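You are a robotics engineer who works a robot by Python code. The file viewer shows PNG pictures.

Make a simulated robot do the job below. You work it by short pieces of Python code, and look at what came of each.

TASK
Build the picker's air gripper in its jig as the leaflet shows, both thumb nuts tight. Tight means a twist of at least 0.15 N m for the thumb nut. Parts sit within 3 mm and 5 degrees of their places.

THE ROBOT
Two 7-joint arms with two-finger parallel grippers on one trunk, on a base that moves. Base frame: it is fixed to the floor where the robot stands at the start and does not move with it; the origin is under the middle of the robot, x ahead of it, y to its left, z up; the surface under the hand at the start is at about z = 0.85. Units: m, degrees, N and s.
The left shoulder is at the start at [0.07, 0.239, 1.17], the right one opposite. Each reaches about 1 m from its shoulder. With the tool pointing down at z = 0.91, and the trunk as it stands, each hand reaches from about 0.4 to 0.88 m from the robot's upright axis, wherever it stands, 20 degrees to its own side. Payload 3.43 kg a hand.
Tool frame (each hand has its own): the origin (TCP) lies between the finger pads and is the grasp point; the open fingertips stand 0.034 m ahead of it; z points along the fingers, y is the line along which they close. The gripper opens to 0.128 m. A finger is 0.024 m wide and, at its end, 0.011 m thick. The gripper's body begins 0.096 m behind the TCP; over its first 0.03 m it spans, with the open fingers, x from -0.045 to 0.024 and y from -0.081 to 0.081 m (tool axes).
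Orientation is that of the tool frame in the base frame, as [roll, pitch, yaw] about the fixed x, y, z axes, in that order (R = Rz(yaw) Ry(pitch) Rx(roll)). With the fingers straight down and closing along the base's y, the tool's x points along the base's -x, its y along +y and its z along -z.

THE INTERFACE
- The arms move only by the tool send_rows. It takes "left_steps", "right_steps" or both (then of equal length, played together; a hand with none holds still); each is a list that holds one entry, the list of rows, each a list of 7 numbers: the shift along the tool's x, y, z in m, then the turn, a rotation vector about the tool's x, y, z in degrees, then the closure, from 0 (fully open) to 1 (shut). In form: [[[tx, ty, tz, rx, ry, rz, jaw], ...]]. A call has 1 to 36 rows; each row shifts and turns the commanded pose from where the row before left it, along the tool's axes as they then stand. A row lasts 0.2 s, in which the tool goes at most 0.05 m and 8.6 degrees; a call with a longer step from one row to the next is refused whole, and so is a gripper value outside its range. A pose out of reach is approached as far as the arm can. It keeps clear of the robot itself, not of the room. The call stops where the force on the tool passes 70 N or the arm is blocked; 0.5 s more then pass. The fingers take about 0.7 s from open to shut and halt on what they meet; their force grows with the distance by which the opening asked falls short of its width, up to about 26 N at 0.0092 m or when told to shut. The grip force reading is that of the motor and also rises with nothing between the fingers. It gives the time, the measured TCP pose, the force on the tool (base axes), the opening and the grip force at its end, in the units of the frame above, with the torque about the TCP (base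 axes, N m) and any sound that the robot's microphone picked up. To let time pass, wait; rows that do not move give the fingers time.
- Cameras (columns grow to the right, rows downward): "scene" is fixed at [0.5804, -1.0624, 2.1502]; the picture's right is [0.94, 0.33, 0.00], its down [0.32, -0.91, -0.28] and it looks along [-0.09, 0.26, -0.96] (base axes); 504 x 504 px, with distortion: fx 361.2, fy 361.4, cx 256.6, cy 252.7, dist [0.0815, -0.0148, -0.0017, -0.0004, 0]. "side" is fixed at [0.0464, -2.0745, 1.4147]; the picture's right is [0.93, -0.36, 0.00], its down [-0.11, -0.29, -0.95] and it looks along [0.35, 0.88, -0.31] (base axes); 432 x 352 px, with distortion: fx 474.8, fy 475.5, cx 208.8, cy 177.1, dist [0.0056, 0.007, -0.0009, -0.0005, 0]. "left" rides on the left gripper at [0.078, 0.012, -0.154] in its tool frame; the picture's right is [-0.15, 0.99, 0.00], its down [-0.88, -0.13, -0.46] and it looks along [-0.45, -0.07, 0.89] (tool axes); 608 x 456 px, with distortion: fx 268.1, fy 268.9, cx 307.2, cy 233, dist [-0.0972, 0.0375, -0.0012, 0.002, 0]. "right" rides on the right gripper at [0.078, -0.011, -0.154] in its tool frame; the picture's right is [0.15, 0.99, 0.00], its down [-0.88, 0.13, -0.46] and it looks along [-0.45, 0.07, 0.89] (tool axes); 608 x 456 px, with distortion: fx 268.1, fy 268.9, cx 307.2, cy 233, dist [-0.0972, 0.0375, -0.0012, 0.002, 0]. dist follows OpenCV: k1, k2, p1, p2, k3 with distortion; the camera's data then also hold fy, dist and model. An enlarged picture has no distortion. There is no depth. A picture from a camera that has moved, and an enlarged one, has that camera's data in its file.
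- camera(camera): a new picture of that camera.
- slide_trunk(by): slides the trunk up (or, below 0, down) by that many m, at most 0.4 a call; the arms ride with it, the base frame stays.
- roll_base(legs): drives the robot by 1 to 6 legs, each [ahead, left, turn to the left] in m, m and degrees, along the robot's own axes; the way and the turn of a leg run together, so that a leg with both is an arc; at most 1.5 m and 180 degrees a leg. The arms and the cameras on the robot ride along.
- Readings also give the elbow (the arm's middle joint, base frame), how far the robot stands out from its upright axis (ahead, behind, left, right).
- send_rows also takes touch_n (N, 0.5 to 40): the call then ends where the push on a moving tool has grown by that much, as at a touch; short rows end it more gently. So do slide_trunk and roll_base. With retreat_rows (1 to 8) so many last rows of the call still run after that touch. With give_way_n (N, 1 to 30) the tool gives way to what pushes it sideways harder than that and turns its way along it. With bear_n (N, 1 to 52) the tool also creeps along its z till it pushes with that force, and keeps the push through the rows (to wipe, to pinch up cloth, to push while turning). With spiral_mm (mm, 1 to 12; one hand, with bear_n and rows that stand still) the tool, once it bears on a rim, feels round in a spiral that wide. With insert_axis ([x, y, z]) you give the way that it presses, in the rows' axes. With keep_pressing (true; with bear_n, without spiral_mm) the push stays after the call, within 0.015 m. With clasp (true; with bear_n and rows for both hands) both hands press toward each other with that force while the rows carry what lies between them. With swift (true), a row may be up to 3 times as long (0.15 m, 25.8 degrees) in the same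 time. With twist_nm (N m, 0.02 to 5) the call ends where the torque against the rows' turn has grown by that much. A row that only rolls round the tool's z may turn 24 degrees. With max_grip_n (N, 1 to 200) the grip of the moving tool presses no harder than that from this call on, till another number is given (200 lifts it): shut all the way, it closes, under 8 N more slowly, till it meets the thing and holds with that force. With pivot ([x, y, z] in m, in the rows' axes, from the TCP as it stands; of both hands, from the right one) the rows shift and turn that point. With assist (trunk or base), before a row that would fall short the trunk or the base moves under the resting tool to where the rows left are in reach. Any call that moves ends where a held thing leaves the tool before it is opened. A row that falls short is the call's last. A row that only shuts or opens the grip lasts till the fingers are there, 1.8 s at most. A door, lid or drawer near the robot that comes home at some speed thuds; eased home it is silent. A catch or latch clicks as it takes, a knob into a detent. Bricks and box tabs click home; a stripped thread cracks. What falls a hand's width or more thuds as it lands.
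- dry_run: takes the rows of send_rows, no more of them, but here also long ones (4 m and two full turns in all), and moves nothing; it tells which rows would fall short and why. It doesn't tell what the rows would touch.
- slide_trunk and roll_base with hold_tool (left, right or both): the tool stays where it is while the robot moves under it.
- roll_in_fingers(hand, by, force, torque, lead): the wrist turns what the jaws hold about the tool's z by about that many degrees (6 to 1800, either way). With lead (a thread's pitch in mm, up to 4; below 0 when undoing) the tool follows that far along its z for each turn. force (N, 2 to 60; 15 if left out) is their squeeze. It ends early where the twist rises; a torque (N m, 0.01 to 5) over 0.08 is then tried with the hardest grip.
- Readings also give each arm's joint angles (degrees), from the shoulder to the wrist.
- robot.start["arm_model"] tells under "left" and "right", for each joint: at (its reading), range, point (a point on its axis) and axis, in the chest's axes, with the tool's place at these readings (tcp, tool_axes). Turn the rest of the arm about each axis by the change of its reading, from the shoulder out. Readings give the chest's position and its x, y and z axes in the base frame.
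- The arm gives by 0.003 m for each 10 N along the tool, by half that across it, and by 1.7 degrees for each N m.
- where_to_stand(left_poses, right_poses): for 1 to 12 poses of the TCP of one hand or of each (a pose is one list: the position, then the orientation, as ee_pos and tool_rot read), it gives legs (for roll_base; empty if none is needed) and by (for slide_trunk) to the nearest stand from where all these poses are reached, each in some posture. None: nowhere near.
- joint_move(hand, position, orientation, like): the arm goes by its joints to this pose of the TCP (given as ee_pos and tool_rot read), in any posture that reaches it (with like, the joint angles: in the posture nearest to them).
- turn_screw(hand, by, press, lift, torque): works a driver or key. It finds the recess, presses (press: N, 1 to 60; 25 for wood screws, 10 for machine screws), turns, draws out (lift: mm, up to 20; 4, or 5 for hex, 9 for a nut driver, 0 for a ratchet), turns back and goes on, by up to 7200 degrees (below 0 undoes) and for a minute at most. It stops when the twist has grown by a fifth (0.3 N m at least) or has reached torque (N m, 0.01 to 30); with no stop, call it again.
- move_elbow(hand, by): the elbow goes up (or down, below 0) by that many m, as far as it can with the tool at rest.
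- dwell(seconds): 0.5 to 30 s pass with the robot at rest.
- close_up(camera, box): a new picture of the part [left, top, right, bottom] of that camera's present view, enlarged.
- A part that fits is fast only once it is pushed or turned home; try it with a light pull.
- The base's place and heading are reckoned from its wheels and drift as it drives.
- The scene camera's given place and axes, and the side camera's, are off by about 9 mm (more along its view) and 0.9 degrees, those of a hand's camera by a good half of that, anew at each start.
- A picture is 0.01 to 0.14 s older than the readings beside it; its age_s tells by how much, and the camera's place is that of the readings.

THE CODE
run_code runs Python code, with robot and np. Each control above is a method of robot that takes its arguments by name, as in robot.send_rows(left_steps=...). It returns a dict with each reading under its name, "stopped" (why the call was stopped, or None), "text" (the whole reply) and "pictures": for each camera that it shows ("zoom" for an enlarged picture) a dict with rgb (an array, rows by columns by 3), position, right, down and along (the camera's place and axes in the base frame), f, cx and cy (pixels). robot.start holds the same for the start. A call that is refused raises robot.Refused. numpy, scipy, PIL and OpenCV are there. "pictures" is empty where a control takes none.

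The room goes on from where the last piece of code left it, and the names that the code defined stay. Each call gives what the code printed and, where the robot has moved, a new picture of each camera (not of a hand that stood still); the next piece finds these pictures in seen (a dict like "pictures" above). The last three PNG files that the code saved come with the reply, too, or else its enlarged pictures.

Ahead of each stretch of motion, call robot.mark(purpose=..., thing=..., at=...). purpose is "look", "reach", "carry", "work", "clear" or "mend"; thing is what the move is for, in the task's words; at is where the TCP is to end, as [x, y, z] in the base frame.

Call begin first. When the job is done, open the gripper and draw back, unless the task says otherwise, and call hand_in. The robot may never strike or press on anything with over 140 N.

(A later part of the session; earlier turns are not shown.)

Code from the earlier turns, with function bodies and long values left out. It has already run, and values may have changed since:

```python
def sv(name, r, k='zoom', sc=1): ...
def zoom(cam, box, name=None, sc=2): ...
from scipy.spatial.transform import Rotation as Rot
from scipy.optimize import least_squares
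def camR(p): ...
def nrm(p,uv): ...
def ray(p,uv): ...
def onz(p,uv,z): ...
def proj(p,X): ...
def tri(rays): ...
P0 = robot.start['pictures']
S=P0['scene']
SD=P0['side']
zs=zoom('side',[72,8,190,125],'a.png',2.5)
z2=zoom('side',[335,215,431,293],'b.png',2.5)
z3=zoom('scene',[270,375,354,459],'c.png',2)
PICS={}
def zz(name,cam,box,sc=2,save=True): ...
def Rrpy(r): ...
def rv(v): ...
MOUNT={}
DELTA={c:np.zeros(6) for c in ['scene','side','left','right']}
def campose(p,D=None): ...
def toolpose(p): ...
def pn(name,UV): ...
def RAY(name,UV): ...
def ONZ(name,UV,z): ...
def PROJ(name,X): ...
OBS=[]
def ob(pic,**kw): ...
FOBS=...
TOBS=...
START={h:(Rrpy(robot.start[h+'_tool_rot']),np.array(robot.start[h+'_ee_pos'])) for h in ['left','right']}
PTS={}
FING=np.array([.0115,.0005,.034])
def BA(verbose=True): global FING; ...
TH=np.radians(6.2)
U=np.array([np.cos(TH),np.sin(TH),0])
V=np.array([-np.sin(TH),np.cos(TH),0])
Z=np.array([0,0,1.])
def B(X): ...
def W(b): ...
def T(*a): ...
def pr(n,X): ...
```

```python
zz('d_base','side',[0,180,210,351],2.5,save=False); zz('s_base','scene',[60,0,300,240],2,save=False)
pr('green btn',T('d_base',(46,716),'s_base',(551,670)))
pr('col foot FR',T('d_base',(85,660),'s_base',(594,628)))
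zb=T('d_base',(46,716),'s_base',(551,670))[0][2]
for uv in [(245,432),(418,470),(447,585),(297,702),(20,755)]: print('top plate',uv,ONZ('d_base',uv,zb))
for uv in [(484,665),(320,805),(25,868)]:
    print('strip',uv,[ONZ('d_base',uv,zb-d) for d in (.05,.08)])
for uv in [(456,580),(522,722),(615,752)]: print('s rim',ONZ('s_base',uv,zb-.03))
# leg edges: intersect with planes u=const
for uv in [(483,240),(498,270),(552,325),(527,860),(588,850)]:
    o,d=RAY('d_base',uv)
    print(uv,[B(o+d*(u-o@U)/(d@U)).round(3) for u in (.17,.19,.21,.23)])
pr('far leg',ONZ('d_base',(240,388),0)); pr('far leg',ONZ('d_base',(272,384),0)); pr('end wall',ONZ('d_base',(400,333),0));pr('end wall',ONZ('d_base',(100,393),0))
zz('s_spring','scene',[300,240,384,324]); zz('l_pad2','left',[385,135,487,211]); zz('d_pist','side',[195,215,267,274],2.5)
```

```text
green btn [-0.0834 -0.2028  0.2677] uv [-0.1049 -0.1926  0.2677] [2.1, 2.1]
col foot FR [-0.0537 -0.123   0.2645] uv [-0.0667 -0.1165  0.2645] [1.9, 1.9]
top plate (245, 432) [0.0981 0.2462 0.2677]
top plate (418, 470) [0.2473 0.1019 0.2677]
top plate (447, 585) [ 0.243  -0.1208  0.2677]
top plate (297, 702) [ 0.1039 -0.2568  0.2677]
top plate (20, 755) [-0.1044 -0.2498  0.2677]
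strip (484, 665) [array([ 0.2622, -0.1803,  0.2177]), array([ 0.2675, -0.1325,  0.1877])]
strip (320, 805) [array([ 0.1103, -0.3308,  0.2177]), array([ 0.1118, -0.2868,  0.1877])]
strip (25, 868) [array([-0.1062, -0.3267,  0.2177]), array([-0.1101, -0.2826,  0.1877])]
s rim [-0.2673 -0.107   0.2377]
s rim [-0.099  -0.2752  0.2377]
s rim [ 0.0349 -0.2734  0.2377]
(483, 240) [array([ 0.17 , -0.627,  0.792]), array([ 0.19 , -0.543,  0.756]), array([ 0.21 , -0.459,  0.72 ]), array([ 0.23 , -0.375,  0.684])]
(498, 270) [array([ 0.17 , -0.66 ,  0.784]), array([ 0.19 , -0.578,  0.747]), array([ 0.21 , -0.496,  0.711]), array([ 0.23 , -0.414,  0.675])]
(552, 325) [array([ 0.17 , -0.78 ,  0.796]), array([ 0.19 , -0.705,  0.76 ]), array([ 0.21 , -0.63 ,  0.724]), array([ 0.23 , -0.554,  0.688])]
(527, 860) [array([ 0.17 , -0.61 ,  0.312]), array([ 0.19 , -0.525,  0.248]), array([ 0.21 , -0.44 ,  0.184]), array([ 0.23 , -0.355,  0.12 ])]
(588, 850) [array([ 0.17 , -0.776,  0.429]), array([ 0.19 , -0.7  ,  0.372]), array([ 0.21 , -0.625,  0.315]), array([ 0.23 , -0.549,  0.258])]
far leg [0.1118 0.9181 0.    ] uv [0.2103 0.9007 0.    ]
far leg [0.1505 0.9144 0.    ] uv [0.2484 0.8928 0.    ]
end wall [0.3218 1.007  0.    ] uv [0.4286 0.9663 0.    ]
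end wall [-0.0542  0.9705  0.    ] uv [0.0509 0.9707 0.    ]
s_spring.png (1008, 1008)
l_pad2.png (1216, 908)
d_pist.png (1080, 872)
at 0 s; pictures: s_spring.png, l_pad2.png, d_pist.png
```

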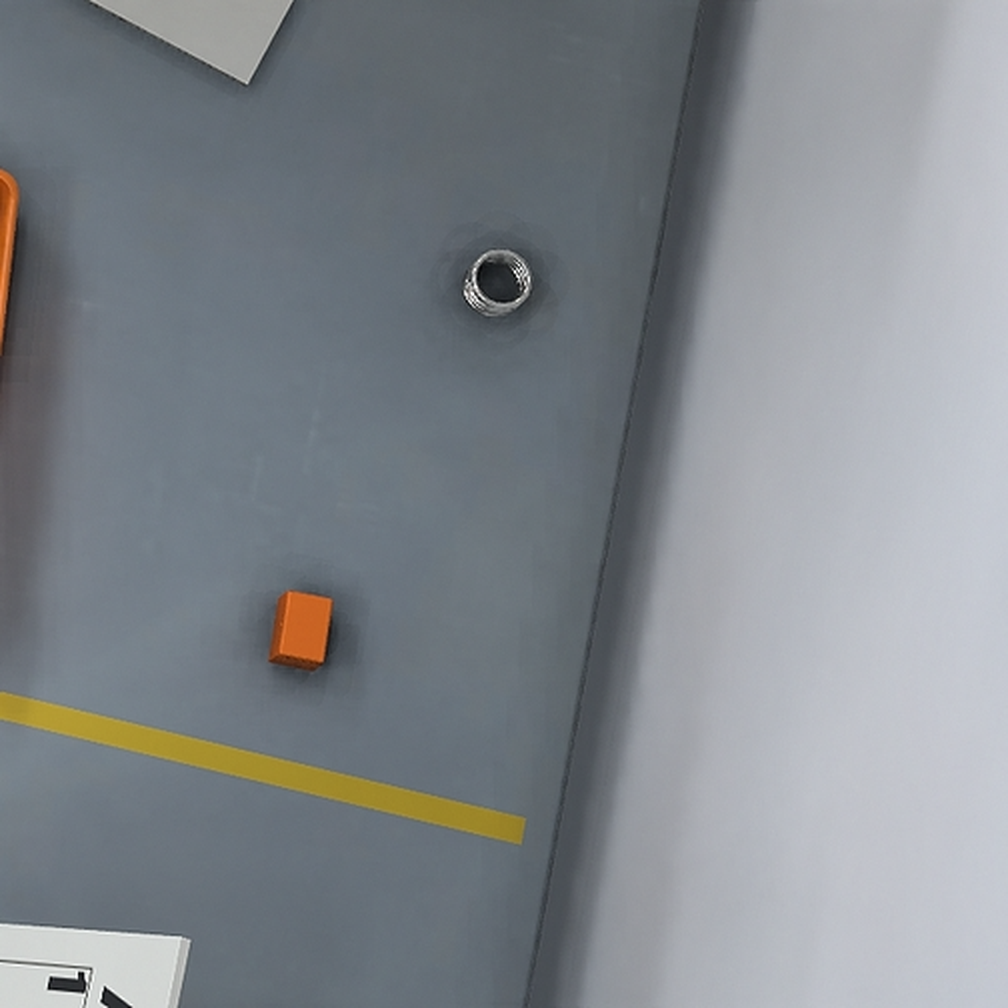

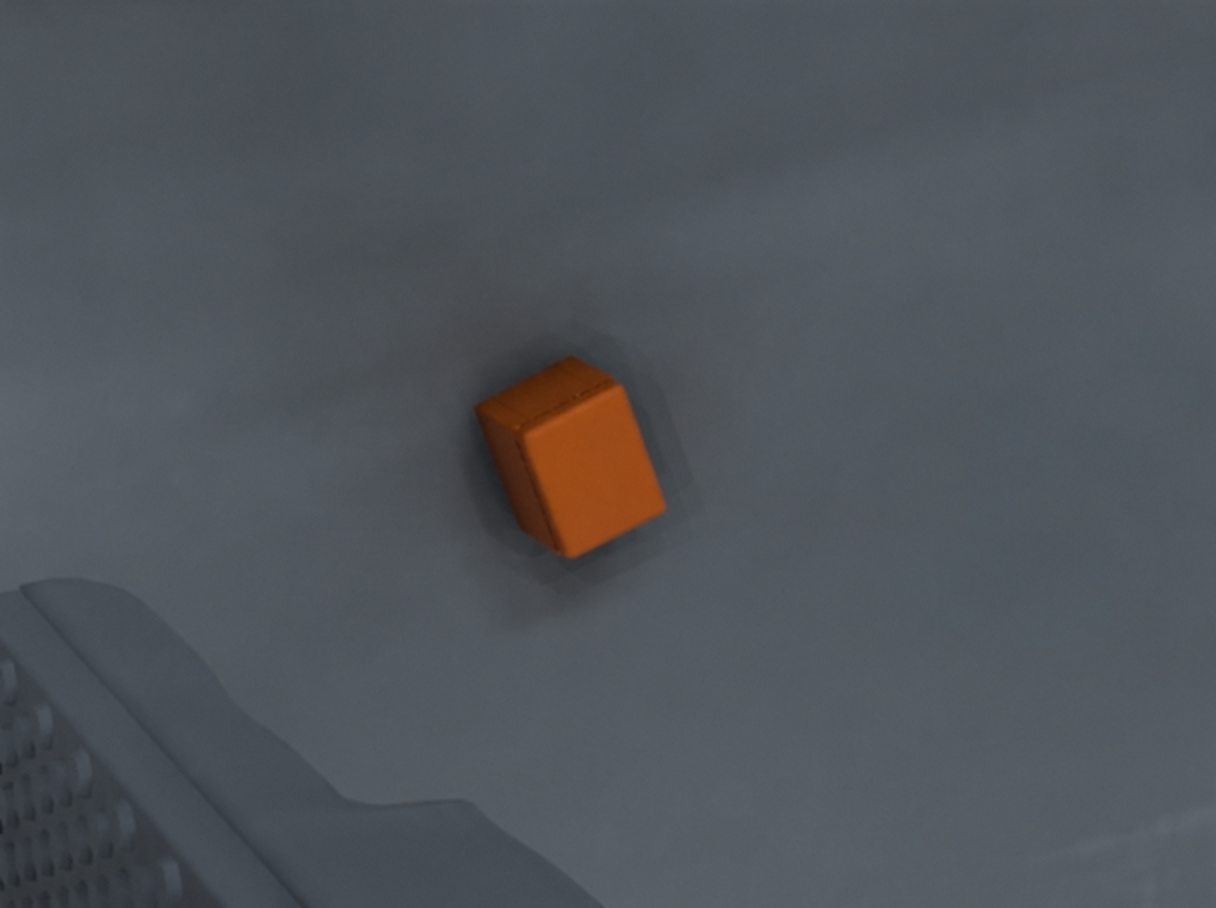

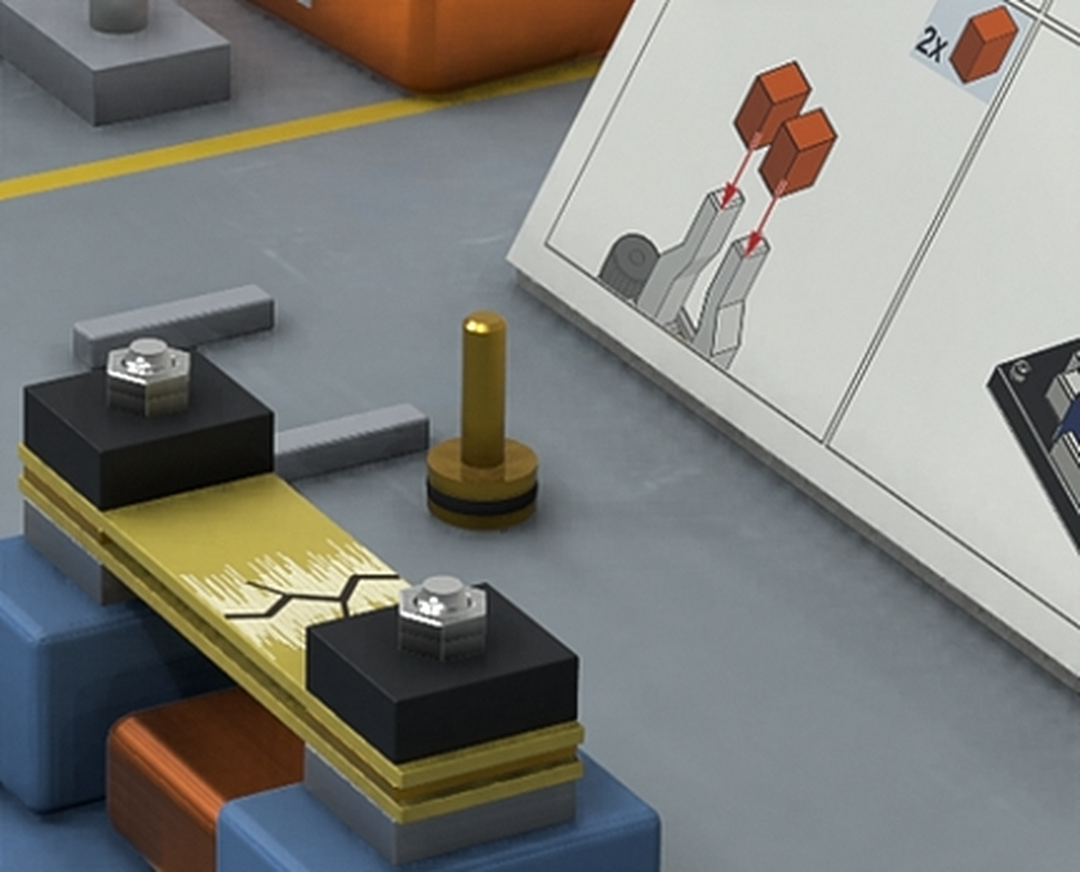

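```python
AM=robot.start['arm_model']
def FK(h,q):
    m=AM[h]; R=np.eye(3); t=np.zeros(3); P=[];A=[]
    for i in range(7):
        a=np.array(m['axis'][i]); a=a/np.linalg.norm(a); p=np.array(m['point'][i])
        P.append(R@p+t); A.append(R@a)
        Ri=rv(a*np.radians(q[i]-m['at'][i])); t=R@(p-Ri@p)+t; R=R@Ri
    Ta=np.array(m['tool_axes']).T; u,s,vt=np.linalg.svd(Ta)
    return R@(u@vt), R@np.array(m['tcp'])+t, np.array(P), np.array(A)
def chest(stand):   # stand = (u, v, heading to bench deg, chest z)
    return rv(Z*(TH+np.radians(stand[2]))), W([stand[0],stand[1],stand[3]])
def IK(h,stand,Rt,pt,q0,iters=60,swv=None):
    Rc,pc=chest(stand); Rg=Rc.T@Rt; pg=Rc.T@(pt-pc); q=np.array(q0,float); rg=np.array(AM[h]['range'])
    for it in range(iters):
        R,p,P,A=FK(h,q); e=np.r_[pg-p,Rot.from_matrix(Rg@R.T).as_rotvec()*.3]
        if np.linalg.norm(e)<1e-4: break
        J=np.vstack([np.cross(A,p-P).T,A.T*.3]); n=np.linalg.norm(e)
        if n>.04: e*=.04/n
        q=np.clip(q+np.degrees(J.T@np.linalg.solve(J@J.T+1e-5*np.eye(6),e)),rg[:,0],rg[:,1])
    return q,np.linalg.norm(e)
def DOWN(yaw,lean=0,roll=0):
    # fingers down; yaw 0: closing along the bench, camera on the robot's side. lean>0: wrist leans away from the wall; roll>0: wrist leans to the left
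    return rv(-V*np.radians(lean))@rv(-U*np.radians(roll))@rv(Z*(TH+np.radians(yaw)))@np.diag([-1.,1,-1])
def quad(a,b,c,d,n=30):
    s=np.linspace(0,1,n)[:,None,None]; t=np.linspace(0,1,n)[None,:,None]
    a,b,c,d=map(np.array,(a,b,c,d))
    return ((a*(1-s)+b*s)*(1-t)+(d*(1-s)+c*s)*t).reshape(-1,3)
from scipy.spatial import cKDTree
OB={'AG':quad((.622,-.99,1.11),(.618,-1.414,1.11),(.469,-1.414,.852),(.469,-.99,.852),80),
    'ESC':np.vstack([quad((.7216,-.289,1.183),(.604,-.696,1.187),(.461,-.652,.923),(.577,-.249,.923),80)]),
    'CH':quad((.368,.16,1.115),(.368,-.27,1.115),(.217,-.274,.852),(.217,.16,.852),80),
    'valve':quad((.49,.22,.96),(.55,.22,.96),(.55,-.26,.96),(.49,-.26,.96),40)}
TREE={k:cKDTree(np.array([W(x) for x in v])) for k,v in OB.items()}
UWALL=.765
def boxpts(lo,hi,n=5):
    g=np.stack(np.meshgrid(*[np.linspace(a,b,n) for a,b in zip(lo,hi)]),-1).reshape(-1,3); return g
def handpts(h,gap):
    sy=.012 if h=='left' else -.011
    a=np.linspace(0,2*np.pi,16,endpoint=False)
    fl=np.array([[.036*np.cos(t),.036*np.sin(t),z] for t in a for z in(-.135,-.155,-.175,-.2)])
    return np.vstack([boxpts((-.024,-.058,-.14),(.024,.058,-.096),7),boxpts((-.045,-.022,-.135),(-.024,.022,-.098)),fl,
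        boxpts((.062,sy-.02,-.182),(.104,sy+.02,-.142)),boxpts((-.012,gap/2,-.096),(.012,gap/2+.017,0),4),boxpts((-.012,-gap/2-.017,-.096),(.012,-gap/2,0),4),
        boxpts((-.012,gap/2,0),(.012,gap/2+.011,.034),3),boxpts((-.012,-gap/2-.011,0),(.012,-gap/2,.034),3)])
def clear(h,stand,q,gap=.04):
    Rc,pc=chest(stand); R,p,P,A=FK(h,q); P=P@Rc.T+pc; A=A@Rc.T; R=Rc@R; p=Rc@p+pc
    s=np.linspace(0,1,14)[:,None]
    parts={'upper':(P[1]*(1-s)+P[3]*s,np.full(14,.06)),'fore':(P[3]*(1-s)+P[5]*s,np.linspace(.058,.038,14)),
           'wrist':(np.array([P[5]+A[5]*k for k in(-.015,0,.015)]),np.full(3,.042)),'hand':(handpts(h,gap)@R.T+p,0)}
    out={}
    for n,(X,r) in parts.items():
        for k,t in TREE.items(): out[n+'-'+k]=(t.query(X)[0]-r).min()
        out[n+'-wall']=(UWALL-X@U-r).min()
    return dict(sorted(((k,round(float(v),3)) for k,v in out.items()),key=lambda kv:kv[1])[:3]),B(P[3])
ST0=(B([.0047,-.0015,0])[0],B([.0047,-.0015,0])[1],-6.2,1.1695)
QL=np.array(robot.start['left_joint angles']); QR=np.array(robot.start['right_joint angles'])
def sim(h,stand,q,poses,gap=.04,n=8,show=True):
    Rc,pc=chest(stand); R,p,_,_=FK(h,q); R=Rc@R; p=Rc@p+pc
    for name,b,R1 in poses:
        p1=W(b); w=Rot.from_matrix(R1@R.T).as_rotvec(); worst=None; emax=0
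        for s in np.linspace(0,1,n+1)[1:]:
            q,e=IK(h,stand,rv(w*s)@R,p+(p1-p)*s,q); c,el=clear(h,stand,q,gap); emax=max(emax,e)
            k=next(iter(c))
            if worst is None or c[k]<worst[1]: worst=(k,c[k])
        R,p=R1,p1
        if show: print(f'{name:10s}',q.round(0),'err %.3f'%emax,'elbow',el.round(2),c,'path',worst)
    return q
# pad2 from its top corners
c=[ONZ('l_pad2',uv,.8665) for uv in [(521,433),(623,383),(668,511),(567,560)]]
print([B(x) for x in c], np.linalg.norm(c[0]-c[1]),np.linalg.norm(c[1]-c[2]))
d=B((c[2]+c[3]-c[0]-c[1])); print('pad2 long axis',np.degrees(np.arctan2(d[1],d[0])),B(np.mean(c,0)))
c=[ONZ('s_spring',uv,.8665) for uv in [(286,591),(334,596),(327,658),(278,653)]]
print(np.linalg.norm(c[0]-c[1]),np.linalg.norm(c[1]-c[2])); d=B((c[2]+c[3]-c[0]-c[1])); print('pad1 long axis',np.degrees(np.arctan2(d[1],d[0])),B(np.mean(c,0)))
for yaw in (-100,80):
    q=sim('left',ST0,QL,[('over pad2',(.65,.0615,.96),DOWN(yaw)),('pad2',(.65,.0615,.887),DOWN(yaw))])
q=sim('right',ST0,QR,[('via',(.5,-.2,1.2),DOWN(0)),('via2',(.66,-.1,1.1),DOWN(0)),('over body',(.70,-.074,1.0),DOWN(0)),('body',(.70,-.074,.905),DOWN(0))],gap=.128)
```

```text
[array([0.6423, 0.0528, 0.8665]), array([0.639 , 0.0659, 0.8665]), array([0.6578, 0.0711, 0.8665]), array([0.6612, 0.0579, 0.8665])] 0.013538959280152373 0.01951667499060344
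pad2 long axis 15.272539304307017 [0.6501 0.0619 0.8665]
0.014241970717541994 0.0186697614604757
pad1 long axis -86.1779174245265 [ 0.6726 -0.8635  0.8665]
over pad2  [  89.   29.  -85.   93.  -90.   95. -172.] err 0.040 elbow [0.5  0.37 1.17] {'hand-wall': 0.053, 'wrist-wall': 0.059, 'hand-valve': 0.062} path ('hand-valve', 0.043)
pad2       [  90.   29.  -97.   92.  -90.   83. -172.] err 0.040 elbow [0.5  0.36 1.17] {'hand-valve': 0.044, 'hand-wall': 0.053, 'wrist-wall': 0.059} path ('hand-valve', 0.044)
over pad2  [ 93.  29. -91.  93. -87.  90. -30.] err 0.000 elbow [0.5  0.37 1.19] {'hand-wall': 0.054, 'wrist-wall': 0.059, 'hand-valve': 0.062} path ('hand-valve', 0.046)
pad2       [ 88.  29. -94.  92. -92.  85. -30.] err 0.000 elbow [0.5  0.37 1.15] {'hand-valve': 0.045, 'hand-wall': 0.054, 'wrist-wall': 0.059} path ('hand-valve', 0.045)
via        [ -46.  147.   71.  104.  -53.   88. -121.] err 0.008 elbow [ 0.3  -0.48  1.42] {'hand-CH': 0.13, 'hand-ESC': 0.168, 'hand-valve': 0.207} path ('hand-CH', 0.052)
via2       [ -66.  147.   80.   81.  -69.   89. -123.] err 0.040 elbow [ 0.37 -0.49  1.32] {'hand-ESC': 0.003, 'hand-wall': 0.067, 'wrist-wall': 0.075} path ('hand-ESC', 0.003)
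over body  [ -66.  147.   70.   79.  -69.   77. -124.] err 0.040 elbow [ 0.37 -0.49  1.31] {'hand-ESC': 0.002, 'hand-wall': 0.027, 'wrist-wall': 0.055} path ('hand-ESC', 0.001)
body       [ -66.  147.   62.   82.  -70.   65. -123.] err 0.040 elbow [ 0.37 -0.49  1.31] {'hand-ESC': 0.001, 'hand-wall': 0.012, 'wrist-ESC': 0.045} path ('hand-ESC', 0.001)
at 0 s; pictures: none, as the robot has not moved
```

```python
from scipy.interpolate import PchipInterpolator
LAST=dict(robot.start)
CMD={h:[Rrpy(robot.start[h+'_tool_rot']),np.array(robot.start[h+'_ee_pos'],float),0.] for h in ['left','right']}
def jaw(gap): return float(np.clip(1-gap/.128,0,1))
def mkpath(h,wps,vmax=.045,wmax=8.,blend=.05,acc=.012,start=None,nrows=None):
    """wps: list of (pos, R or None, jaw or None). Returns poses per row along a corner-rounded path with eased speed."""
    R,p,j=start or CMD[h]; Ps=[p];Rs=[R];Js=[j]
    for w in wps:
        Ps.append(np.array(w[0],float)); Rs.append(w[1] if len(w)>1 and w[1] is not None else Rs[-1]); Js.append(w[2] if len(w)>2 and w[2] is not None else Js[-1])
    rel=[np.zeros(3)]
    for i in range(1,len(Rs)): rel.append(Rot.from_matrix(Rs[i]@Rs[i-1].T).as_rotvec())
    L=[max(np.hypot(np.linalg.norm(Ps[i]-Ps[i-1]),0),np.degrees(np.linalg.norm(rel[i]))*vmax/wmax,1e-5) for i in range(1,len(Ps))]
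    s=np.r_[0,np.cumsum(L)]; N=1500; ss=np.linspace(0,s[-1],N)
    X=np.stack([np.interp(ss,s,[P[k] for P in Ps]) for k in range(3)],1)
    for i in range(1,len(Ps)-1):      # round the corners
        b=min(blend,L[i-1]*.5,L[i]*.5); m=np.abs(ss-s[i])<b; t=((ss[m]-s[i]+b)/(2*b))[:,None]
        A=Ps[i]+(Ps[i-1]-Ps[i])*b/L[i-1]; C=Ps[i]+(Ps[i+1]-Ps[i])*b/L[i]
        X[m]=(1-t)**2*A+2*t*(1-t)*Ps[i]+t*t*C
    v=np.minimum(vmax,np.sqrt(2*acc*(np.minimum(ss,s[-1]-ss)+1e-5)))
    t=np.r_[0,np.cumsum(np.diff(ss)/((v[1:]+v[:-1])/2))]; n=max(1,int(np.ceil(t[-1])))
    if nrows: n=max(n,nrows)
    out=[]
    for tk in np.linspace(0,t[-1],n+1)[1:]:
        sk=np.interp(tk,t,ss); i=min(max(np.searchsorted(s,sk),1),len(s)-1); f=min(1,(sk-s[i-1])/L[i-1])
        out.append([rv(rel[i]*f)@Rs[i-1],np.array([np.interp(sk,ss,X[:,k]) for k in range(3)]),Js[i-1]+(Js[i]-Js[i-1])*f])
    out[-1]=[Rs[-1],Ps[-1],Js[-1]]
    return out
def torows(start,poses):
    R,p,_=start; rows=[]
    for R1,p1,j in poses:
        rows.append([float(x) for x in np.r_[R.T@(p1-p),np.degrees(Rot.from_matrix(R.T@R1).as_rotvec()),j]]); R,p=R1,p1
    return rows
ps=mkpath('right',[(W((.5,-.25,1.19)),DOWN(0)),(W((.66,-.1,1.1)),),(W((.70,-.074,1.0)),),(W((.70,-.074,.905)),)])
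r=robot.dry_run(right_steps=[torows(CMD['right'],ps)]); print(len(ps),r['text'],r.keys())
ps=mkpath('left',[(W((.65,.062,.97)),DOWN(105.3)),(W((.65,.062,.887)),)])
r=robot.dry_run(left_steps=[torows(CMD['left'],ps)]); print(len(ps),r['text'])
```

```text
20 right hand would fall short: row 10, 11, 12, 13, 14, 15, 16, 17 (row 10: the arm would meet the other arm; short by 0.042 m and 0.0 degrees; the last pose is in reach with the trunk moved by 0.1 m; with assist the robot looks for a place from which the rows are in reach) dict_keys(['stopped', 'text', 'right hand would fall short', 'pictures'])
20 every row is in reach
at 0 s; pictures: scene, side
```

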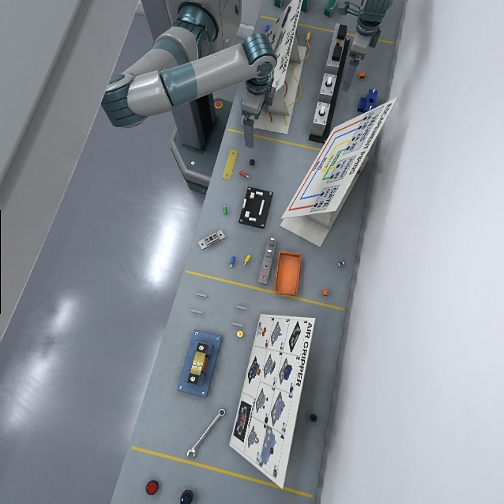

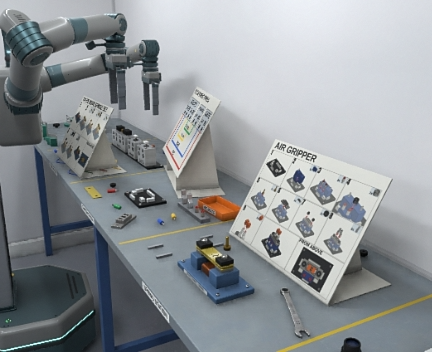

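```python
def swivel(h,stand,q):
    R,p,P,A=FK(h,q); S_=P[1]; E=P[3]; Wr=P[5]; n=(Wr-S_)/np.linalg.norm(Wr-S_); e=(E-S_)-n*((E-S_)@n)
    up=Z-n*n[2]; up/=np.linalg.norm(up); out=np.cross(up,n)*(1 if h=='left' else -1)
    return np.degrees(np.arctan2(e@up,e@out))   # 0: elbow out to its own side, 90: up
def IKs(h,stand,Rt,pt,sw,q0,lim=True):
    Rc,pc=chest(stand); Rg=Rc.T@Rt; pg=Rc.T@(pt-pc); rg=np.array(AM[h]['range'])
    def f(q):
        R,p,P,A=FK(h,q); return np.r_[pg-p,Rot.from_matrix(Rg@R.T).as_rotvec()*.3,np.radians(swivel(h,stand,q)-sw)*.1]
    s=least_squares(f,np.clip(q0,rg[:,0]+.1,rg[:,1]-.1),bounds=(rg[:,0],rg[:,1]),max_nfev=60)
    return s.x,np.linalg.norm(s.fun)
print('start swivels',swivel('left',ST0,QL),swivel('right',ST0,QR))
QN={'left':np.array([90,20,-80,85,-80,95,-90.]),'right':np.array([90,20,80,85,-80,95,-90.])}
def family(h,stand,b,R,gap=.04,sws=(-40,-20,0,20,40,60,80),q0=None):
    q=QN[h] if q0 is None else q0
    for sw in sws:
        q1,e=IKs(h,stand,R,W(b),sw,q)
        if e>.002:
            for tr in ([60,40,60,85,80,95,90],[60,40,60,85,-80,95,-90],[30,80,40,100,-60,90,-120],[60,40,-60,85,-80,95,-90],[60,40,-60,85,-80,95,90]):
                q2,e2=IKs(h,stand,R,W(b),sw,np.array(tr,float))
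                if e2<e: q1,e=q2,e2
                if e<.002: break
        c,el=clear(h,stand,q1,gap)
        if e<.002: q=q1
        print('  sw',sw,q1.round(0),'err %.3f'%e,'elbow',el.round(2),c)
for dz in (0,.12):
    print('dz',dz); family('right',ST0[:3]+(ST0[3]+dz,),(.70,-.074,.905),DOWN(0),.128)
```

```text
start swivels -0.6364099741493062 6.30486962279007
dz 0
  sw -40 [  69.    2.  -54.   66. -125.  111. -135.] err 0.000 elbow [ 0.45 -0.28  1.04] {'upper-CH': -0.046, 'wrist-wall': 0.012, 'hand-wall': 0.02}
  sw -20 [  78.    7.  -72.   66. -108.  100. -130.] err 0.000 elbow [ 0.46 -0.31  1.09] {'upper-CH': -0.035, 'wrist-wall': 0.012, 'hand-wall': 0.02}
  sw 0 [  88.    8.  -91.   66.  -92.   88. -128.] err 0.000 elbow [ 0.47 -0.32  1.15] {'upper-CH': -0.007, 'wrist-wall': 0.011, 'hand-wall': 0.02}
  sw 20 [  97.    6. -110.   66.  -75.   76. -129.] err 0.000 elbow [ 0.47 -0.31  1.21] {'wrist-wall': 0.011, 'hand-wall': 0.02, 'fore-wall': 0.027}
  sw 40 [ 106.    2. -128.   66.  -58.   65. -134.] err 0.000 elbow [ 0.46 -0.28  1.27] {'wrist-wall': 0.012, 'hand-wall': 0.02, 'fore-wall': 0.027}
  sw 60 [ 112.   -5. -145.   66.  -37.   56. -144.] err 0.000 elbow [ 0.45 -0.23  1.31] {'wrist-wall': 0.014, 'hand-wall': 0.02, 'fore-wall': 0.027}
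  sw 80 [ 113.   -6. -147.   67.  -35.   55. -145.] err 0.031 elbow [ 0.45 -0.22  1.31] {'wrist-wall': 0.016, 'hand-wall': 0.022, 'fore-wall': 0.029}
dz 0.12
  sw -40 [  61.    2.  -57.   61. -131.  100. -139.] err 0.000 elbow [ 0.43 -0.27  1.1 ] {'upper-CH': -0.044, 'fore-CH': 0.005, 'wrist-wall': 0.013}
  sw -20 [  70.    5.  -76.   61. -113.   91. -133.] err 0.000 elbow [ 0.45 -0.3   1.15] {'upper-CH': 0.003, 'wrist-wall': 0.012, 'hand-wall': 0.02}
  sw 0 [  79.    6.  -94.   61.  -97.   80. -130.] err 0.000 elbow [ 0.46 -0.31  1.2 ] {'wrist-wall': 0.012, 'hand-wall': 0.02, 'fore-wall': 0.027}
  sw 20 [  87.    4. -113.   61.  -80.   68. -131.] err 0.000 elbow [ 0.47 -0.29  1.26] {'wrist-wall': 0.012, 'hand-wall': 0.02, 'fore-wall': 0.027}
  sw 40 [  95.   -1. -131.   61.  -62.   58. -135.] err 0.000 elbow [ 0.47 -0.26  1.31] {'wrist-wall': 0.012, 'hand-wall': 0.02, 'fore-wall': 0.027}
  sw 60 [ 100.   -7. -147.   61.  -43.   50. -142.] err 0.003 elbow [ 0.47 -0.22  1.34] {'wrist-wall': 0.014, 'hand-wall': 0.02, 'fore-wall': 0.027}
  sw 80 [ 101.   -7. -147.   62.  -43.   50. -142.] err 0.038 elbow [ 0.47 -0.22  1.34] {'wrist-wall': 0.015, 'hand-wall': 0.021, 'fore-wall': 0.029}
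at 0 s; pictures: none, as the robot has not moved
```

```python
import time
t0=time.time()
ST=(-0.02,-1.02,30,1.40)
for n,b,R in [('nut2',(.71,-1.272,.892),DOWN(90,5)),('nut2',(.71,-1.272,.892),DOWN(-90,5)),('nut2',(.71,-1.272,.892),DOWN(0,3)),('spring',(.71,-.747,.888),DOWN(0,0)),('nut1',(.30,-.426,.892),DOWN(0))]:
    print(n); family('right',ST,b,R,.035,sws=(0,30,60,80))
print(time.time()-t0)
```

```text
nut2
  sw 0 [ 26.  66. -45.  87.  65. -69. -45.] err 0.000 elbow [ 0.44 -1.47  1.24] {'fore-AG': 0.002, 'hand-wall': 0.006, 'wrist-AG': 0.02}
  sw 30 [  75.   70. -115.   87.   81.  -48.  -37.] err 0.000 elbow [ 0.5  -1.45  1.34] {'hand-wall': 0.006, 'wrist-AG': 0.018, 'wrist-wall': 0.022}
  sw 60 [  94.   62. -147.   85.   93.  -34.  -37.] err 0.021 elbow [ 0.53 -1.4   1.39] {'hand-wall': 0.003, 'wrist-wall': 0.018, 'wrist-AG': 0.02}
  sw 80 [  92.   61. -147.   83.   96.  -33.  -39.] err 0.055 elbow [ 0.53 -1.4   1.38] {'hand-wall': -0.001, 'wrist-wall': 0.013, 'wrist-AG': 0.025}
nut2
  sw 0 [  26.   66.  -45.   87. -115.   69.  -45.] err 0.000 elbow [ 0.44 -1.47  1.24] {'fore-AG': 0.002, 'hand-wall': 0.006, 'wrist-AG': 0.02}
  sw 30 [  75.   70. -115.   87.  -99.   48.  -37.] err 0.000 elbow [ 0.5  -1.45  1.34] {'hand-wall': 0.006, 'wrist-AG': 0.018, 'wrist-wall': 0.022}
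  sw 60 [  94.   62. -147.   85.  -87.   34.  -37.] err 0.021 elbow [ 0.53 -1.4   1.39] {'hand-wall': 0.003, 'wrist-wall': 0.018, 'wrist-AG': 0.02}
  sw 80 [  92.   61. -147.   83.  -84.   33.  -39.] err 0.055 elbow [ 0.53 -1.4   1.38] {'hand-wall': -0.001, 'wrist-wall': 0.013, 'wrist-AG': 0.025}
nut2
  sw 0 [  28.   66.  -47.   85. -113.   70. -136.] err 0.000 elbow [ 0.44 -1.47  1.24] {'hand-AG': 0.002, 'fore-AG': 0.005, 'wrist-wall': 0.015}
  sw 30 [  75.   69. -115.   85.  -96.   49. -130.] err 0.000 elbow [ 0.5  -1.44  1.34] {'hand-AG': 0.002, 'wrist-wall': 0.014, 'hand-wall': 0.015}
  sw 60 [  93.   61. -147.   84.  -82.   35. -132.] err 0.020 elbow [ 0.53 -1.4   1.39] {'hand-AG': 0.006, 'wrist-wall': 0.011, 'hand-wall': 0.013}
  sw 80 [  92.   60. -147.   81.  -79.   35. -134.] err 0.054 elbow [ 0.54 -1.39  1.38] {'wrist-wall': 0.006, 'hand-wall': 0.008, 'hand-AG': 0.014}
spring
  sw 0 [  69.    2.  -93.   23.  -95.   69. -127.] err 0.000 elbow [ 0.49 -0.98  1.25] {'wrist-wall': 0.001, 'hand-wall': 0.01, 'fore-wall': 0.017}
  sw 30 [  74.    0. -123.   23.  -65.   63. -129.] err 0.000 elbow [ 0.5  -0.97  1.27] {'wrist-wall': 0.001, 'hand-wall': 0.01, 'fore-wall': 0.017}
  sw 60 [  77.   -3. -147.   24.  -39.   58. -132.] err 0.009 elbow [ 0.49 -0.96  1.28] {'wrist-wall': 0.002, 'hand-wall': 0.01, 'fore-wall': 0.017}
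  sw 80 [  78.   -2. -147.   26.  -39.   57. -132.] err 0.044 elbow [ 0.5  -0.96  1.29] {'wrist-wall': 0.002, 'hand-wall': 0.01, 'fore-wall': 0.017}
nut1
  sw 0 [  66.  -23. -101.   46.   74.  -65.  104.] err 0.084 elbow [ 0.36 -0.85  1.24] {'hand-ESC': 0.156, 'hand-CH': 0.177, 'fore-ESC': 0.19}
  sw 30 [  73.  -23. -115.   49.   89.  -56.  106.] err 0.096 elbow [ 0.37 -0.84  1.28] {'hand-ESC': 0.15, 'hand-CH': 0.184, 'fore-ESC': 0.189}
  sw 60 [  79.  -23. -125.   53.  100.  -49.  106.] err 0.119 elbow [ 0.38 -0.84  1.31] {'hand-ESC': 0.141, 'fore-ESC': 0.186, 'wrist-ESC': 0.188}
  sw 80 [  82.  -23. -130.   55.  107.  -44.  105.] err 0.139 elbow [ 0.39 -0.84  1.33] {'hand-ESC': 0.134, 'wrist-ESC': 0.179, 'fore-ESC': 0.183}
18.51628613471985
at 0 s; pictures: none, as the robot has not moved
```

```python
LOG=[]
def state(r,show=('left','right')):
    LAST.update({k:v for k,v in r.items() if k!='pictures'}); LOG.append({k:v for k,v in r.items() if k!='pictures'}); 
    LOG[-1]['cmd']={h:[CMD[h][0].copy(),CMD[h][1].copy()] for h in CMD}
    LOG[-1]['cams']={h:{k:v for k,v in p.items() if k!='rgb'} for h,p in r.get('pictures',{}).items()}
    print('t',r.get('time'),'stopped:',r.get('stopped'),'| chest',r.get('chest position'))
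    known={'stopped','text','time','pictures','trunk travel left (down, up)','robot x, y, heading','stands out','chest position','chest axes'}
    ex={k:v for k,v in r.items() if k not in known and not k.startswith(('left_','right_'))}
    if ex: print('  extra',ex)
    for h in show:
        if h+'_ee_pos' not in r: continue
        p=np.array(r[h+'_ee_pos']); R=Rrpy(r[h+'_tool_rot'])
        print(' ',h,'uv',B(p),'-cmd mm',(B(p-CMD[h][1])*1000).round(1),'rot-cmd',B(np.degrees(Rot.from_matrix(R@CMD[h][0].T).as_rotvec())).round(2),'gap',r[h+'_finger_gap'],'grip',r[h+'_gripper_force'],'F',B(r[h+'_force']).round(1),'T',r[h+'_ft_torque'])
        print('     q',r[h+'_joint angles'],'elbow',B(r[h+'_elbow']).round(3),'sw %.0f'%swivel(h,None,np.array(r[h+'_joint angles'])))
        if h in r.get('pictures',{}):
            pc=r['pictures'][h]; print('     cam in tool',(R.T@(pc['position']-p)*1000).round(1),np.degrees(Rot.from_matrix(MOUNT[h][0].T@R.T@camR(pc)).as_rotvec()).round(2))
def sync(h,r=None):
    r=r or LAST; CMD[h][0]=Rrpy(r[h+'_tool_rot']); CMD[h][1]=np.array(r[h+'_ee_pos'],float)
def play(left=None,right=None,**kw):
    paths={h:p for h,p in (('left',left),('right',right)) if p}
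    n=max(len(p) for p in paths.values())
    args={h+'_steps':[torows(CMD[h],p+[p[-1]]*(n-len(p)))] for h,p in paths.items()}
    r=robot.send_rows(**args,**kw)
    for h,p in paths.items(): CMD[h]=[p[-1][0].copy(),p[-1][1].copy(),p[-1][2]]
    state(r,show=list(paths))
    if r.get('stopped'):
        print(r['text'][:600])
        for h in paths: sync(h,r)
    return r
def go(h,wps,vmax=.045,wmax=8.,blend=.05,acc=.012,hold=0,**kw):
    p=mkpath(h,wps,vmax,wmax,blend,acc); return play(**{h:p+[p[-1]]*hold},**kw)
PAD2=W((.6501,.0619,.8665))
tgt=PAD2+Z*(.934-PAD2[2])
robot.mark(purpose='reach',thing='orange jaw pad',at=[float(x) for x in PAD2+Z*.024])
r=go('left',[(W((.648,.05,1.02)),DOWN(78),jaw(.06)),(tgt,DOWN(105.3),jaw(.04))])
print(r['text'])
```

```text
t 4.9 stopped: None | chest [0.0034, -0.0011, 1.1689]
  extra {"left joints allow a turn about the tool's z of": [160.0, -170.0]}
  left uv [0.6476 0.0613 0.9342] -cmd mm [-2.5 -0.6  0.2] rot-cmd [-0.08  0.29  0.2 ] gap 0.0399 grip 0.1 F [ 0.3 -0.5  0.3] T [0.02, 0.01, 0.06]
     q [92.2, 29.4, -93.0, 93.7, -88.1, 87.8, -4.2] elbow [0.502 0.369 1.181] sw 3
time: 4.9
left_ee_pos: [0.6372, 0.1309, 0.9342]
left_tool_rot: [179.7, 0.0, -68.3]
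left_force: [0.4, -0.5, 0.3]
left_ft_torque: [0.02, 0.01, 0.06]
left_finger_gap: 0.0399
left_gripper_force: 0.1
left_joint angles: [92.2, 29.4, -93.0, 93.7, -88.1, 87.8, -4.2]
left_elbow: [0.4593, 0.4208, 1.1811]
right_ee_pos: [0.3733, -0.429, 1.1874]
right_tool_rot: [179.9, -0.1, 180.0]
right_force: [0.0, 0.9, -0.2]
right_ft_torque: [-0.01, 0.0, -0.02]
right_finger_gap: 0.128
right_gripper_force: 0.1
right_joint angles: [1.5, 116.2, 24.6, 121.7, -54.0, 96.0, -140.9]
right_elbow: [0.0954, -0.6174, 1.3715]
left joints allow a turn about the tool's z of: [160.0, -170.0]
trunk travel left (down, up): [-0.65, 0.29]
robot x, y, heading: [0.0023, -0.0007, 0.1]
stands out: [0.708, 0.299, 0.492, 0.707]
chest position: [0.0034, -0.0011, 1.1689]
chest axes: [[1.0, 0.0, -0.0033], [0.0, 1.0, 0.0011], [0.0033, -0.0011, 1.0]]
at 5 s; pictures: scene, left, side
```

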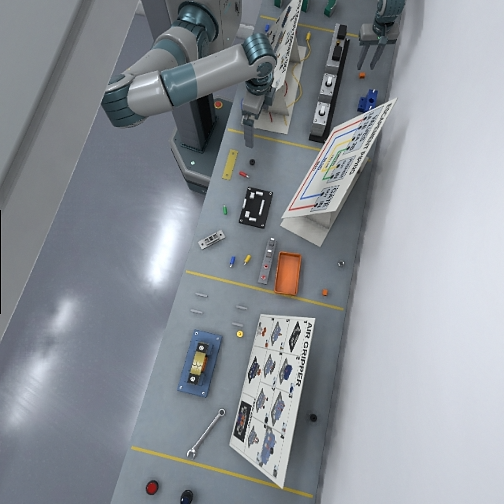

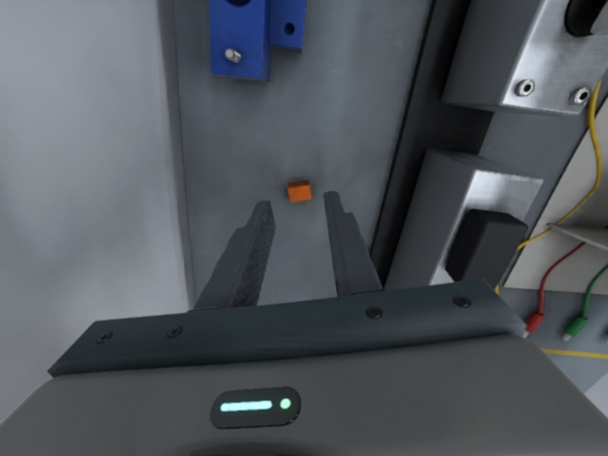

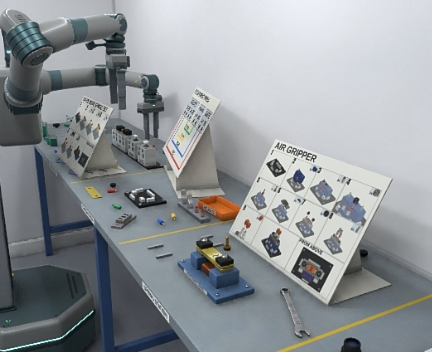

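```python
p=zz('l2_pad','left',[240,150,360,240])
def camintool(h,p):
    R=Rrpy(LAST[h+'_tool_rot']); print('cam in tool',(R.T@(p['position']-np.array(LAST[h+'_ee_pos']))*1000).round(1),np.degrees(Rot.from_matrix(MOUNT[h][0].T@R.T@camR(p)).as_rotvec()).round(2))
camintool('left',p)
zz('l2_body','left',[180,0,420,180]); zz('d2_hand','side',[115,68,195,148],2.5)
print(PROJ('l2_pad',PAD2),PROJ('l2_body',PTS['stL']),PROJ('l2_body',PTS['hL']))
q=zz('tmp','right',[160,175,262,251],save=False); camintool('right',q)
```

```text
l2_pad.png (1216, 908)
cam in tool [  75.9   11.9 -155. ] [ 0.27 -0.12  0.17]
l2_body.png (1216, 908)
d2_hand.png (1080, 872)
[597.2686 446.4708] [272.457  280.5415] [558.847  162.9919]
cam in tool [  74.9  -11.7 -153.9] [0.05 0.06 0.03]
at 5 s; pictures: l2_pad.png, l2_body.png, d2_hand.png
```

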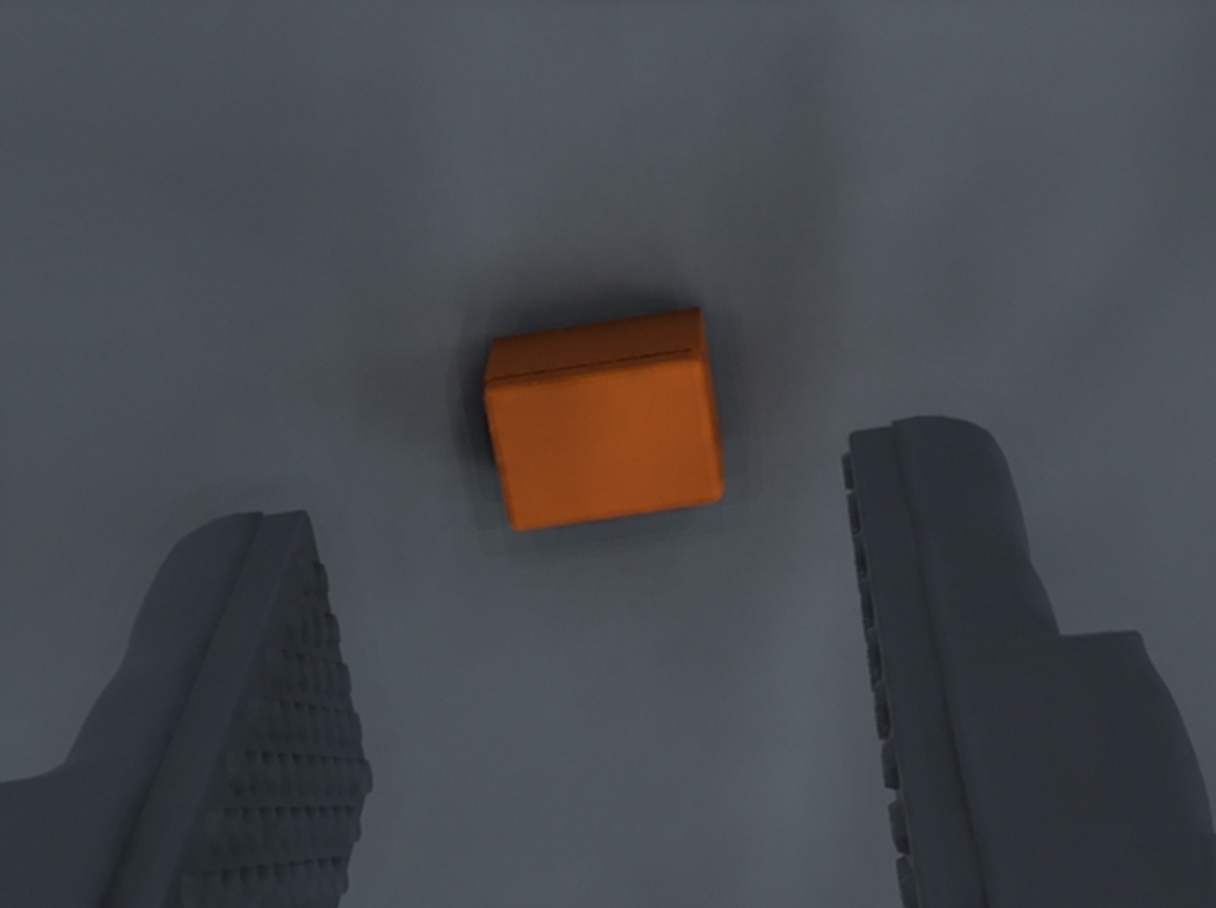

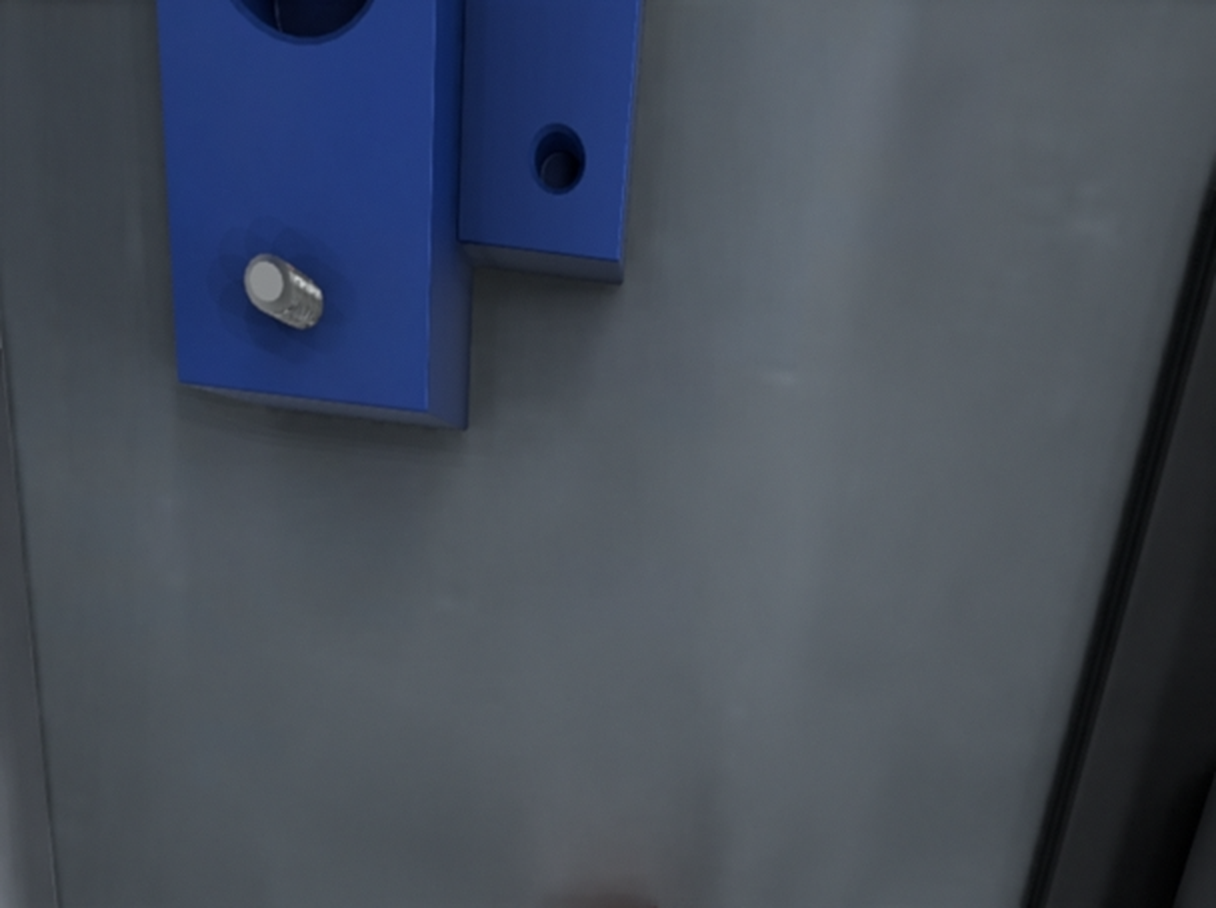

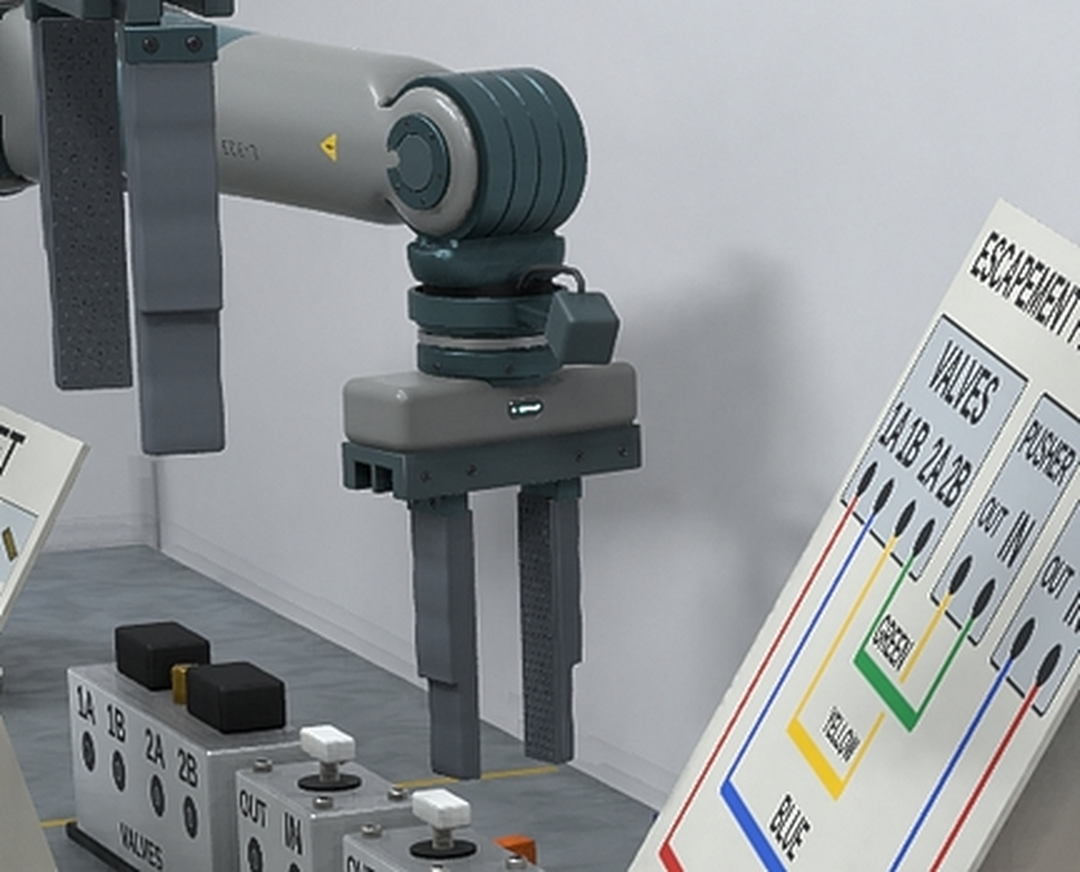

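```python
def nominal(h):
    t=np.array([.078,.0116 if h=='left' else -.0115,-.154]); a=-t/np.linalg.norm(t); r_=np.cross(a,[0,0,1.]); r_/=np.linalg.norm(r_)
    if r_[1]<0: r_=-r_
    return np.array([r_,np.cross(a,r_),a]).T,t
for h in MOUNT:
    N=nominal(h); print(h,np.degrees(Rot.from_matrix(N[0].T@MOUNT[h][0]).as_rotvec())); MOUNT[h]=N
R0,p0=toolpose(PICS['L0']); R1,p1=toolpose(PICS['l2_pad'])
Rs,ps=START['left']; Rc,pc=CMD['left'][:2]
Rp=R0@Rs.T@Rc; pp=p0+R0@Rs.T@(pc-ps)
print('cam-derived minus dead reckoning',B(p1-pp)*1000,np.degrees(Rot.from_matrix(R1@Rp.T).as_rotvec()))
print('start: cam-derived minus reading',(p0-ps)*1000,np.degrees(Rot.from_matrix(R0@Rs.T).as_rotvec()), Rot.from_matrix(R0).as_euler('xyz',degrees=True))
print('now: cam-derived minus reading',(p1-LAST['left_ee_pos'])*1000,np.degrees(Rot.from_matrix(R1@Rrpy(LAST['left_tool_rot']).T).as_rotvec()))
Rr,prr=toolpose(PICS['R0']); print('right',(prr-START['right'][1])*1000,Rot.from_matrix(Rr).as_euler('xyz',degrees=True))
START={'left':(R0,p0),'right':(Rr,prr)}
ob('l2_body',stL=(265,279),hL=(559,159),bTFL=(427,410),bTBL=(179,383),bPL=(621,262),bBFL=(467,430))
c=np.array([(484,383),(707,355),(724,500),(512,532)])
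ob('l2_pad',pdA=(707,355),pdB=(724,500),pdC=(512,532),pdD=(484,383),pdAb=(700,307))
ob('l_pad2',pdA=(521,433),pdB=(623,383),pdC=(668,511),pdD=(567,560),pdAb=(474,407))
ob('l_f2',bTBL=(462,739),bPL=(184,328),bBFL=(347,393))
ob('s_val',bTFL=(733,339),bTBL=(816,352),bPL=(649,411))
FOBS+=[('l2_pad',1,-1,.0399,(306,510)),('l2_pad',1,1,.0399,(850,433))]
BA()
for n in ['pdA','pdB','pdC','pdD','pdAb','bTFL','bTBL','bPL','bBFL','stL','stR','bore','hL','hR']: pr(n,PTS[n])
pr('pad',np.mean([PTS[n] for n in ['pdA','pdB','pdC','pdD']],0)); pr('tool',p1)
```

```text
left [-0.2207  0.0622 -0.2162]
right [-0.0072  0.0458 -0.1422]
cam-derived minus dead reckoning [-3.1657 -0.5537  1.288 ] [-0.0691  0.403  -0.0048]
start: cam-derived minus reading [ 0.0256  1.8313 -0.0519] [-0.0752 -0.2122  0.2205] [ 179.9752    0.1122 -179.8795]
now: cam-derived minus reading [-0.7965  1.7695  0.9688] [-0.0329 -0.0881  0.0162]
right [ 2.9298  0.0082 -0.1055] [ 179.9225   -0.0892 -179.8526]
scene [ 9.5782  9.114  16.2855] [-0.775   0.5594 -0.6584]
side [14.5046  4.2987  8.1634] [0.8347 0.1504 0.3723]
left [ 8.2497  2.4736 -5.8007] [ 0.0676 -0.5104 -0.0669]
right [ 0.7233 -4.5817  1.8684] [-0.3304  0.3869 -0.0497]
fing [0.0118 0.0009 0.0339] rms 0.5040225650175784
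finger/tip res [ 0.4 -0.1 -0.3  0.2  0.2 -0.1  0.6  0.9  0.   0.7 -0.2 -1.1 -0.3  0.   0.1 -0.1  0.6 -0.4 -0.4 -0.4  0.5  0.1  0.6  0.8  0.1 -0.2  0.3 -0.1  0.9
  0.   0.2 -1.8]
pdA [0.6307 0.1199 0.8695] uv [0.64   0.0511 0.8695]
pdB [0.6262 0.1326 0.8692] uv [0.6368 0.0642 0.8692]
pdC [0.644  0.1397 0.8693] uv [0.6553 0.0693 0.8693]
pdD [0.6491 0.1272 0.8685] uv [0.659  0.0563 0.8685]
pdAb [0.6312 0.1203 0.8532] uv [0.6405 0.0514 0.8532]
bTFL [0.6809 0.048  0.8947] uv [ 0.6821 -0.0258  0.8947]
bTBL [0.714  0.0525 0.8958] uv [ 0.7155 -0.0249  0.8958]
bPL [0.6597 0.0227 0.8741] uv [ 0.6583 -0.0487  0.8741]
bBFL [0.6808 0.0481 0.8534] uv [ 0.682  -0.0257  0.8534]
stL [0.699  0.0394 0.912 ] uv [ 0.6992 -0.0363  0.912 ]
stR [ 0.7074 -0.0352  0.9115] uv [ 0.6995 -0.1114  0.9115]
bore [0.7035 0.0028 0.8947] uv [ 0.6996 -0.0732  0.8947]
hL [0.6707 0.0129 0.8738] uv [ 0.6681 -0.0596  0.8738]
hR [ 0.6741 -0.0167  0.8738] uv [ 0.6684 -0.0894  0.8738]
pad [0.6375 0.1298 0.8691] uv [0.6478 0.0602 0.8691]
tool [0.6364 0.1327 0.9352] uv [0.647  0.0632 0.9352]
at 5 s; pictures: none, as the robot has not moved
```

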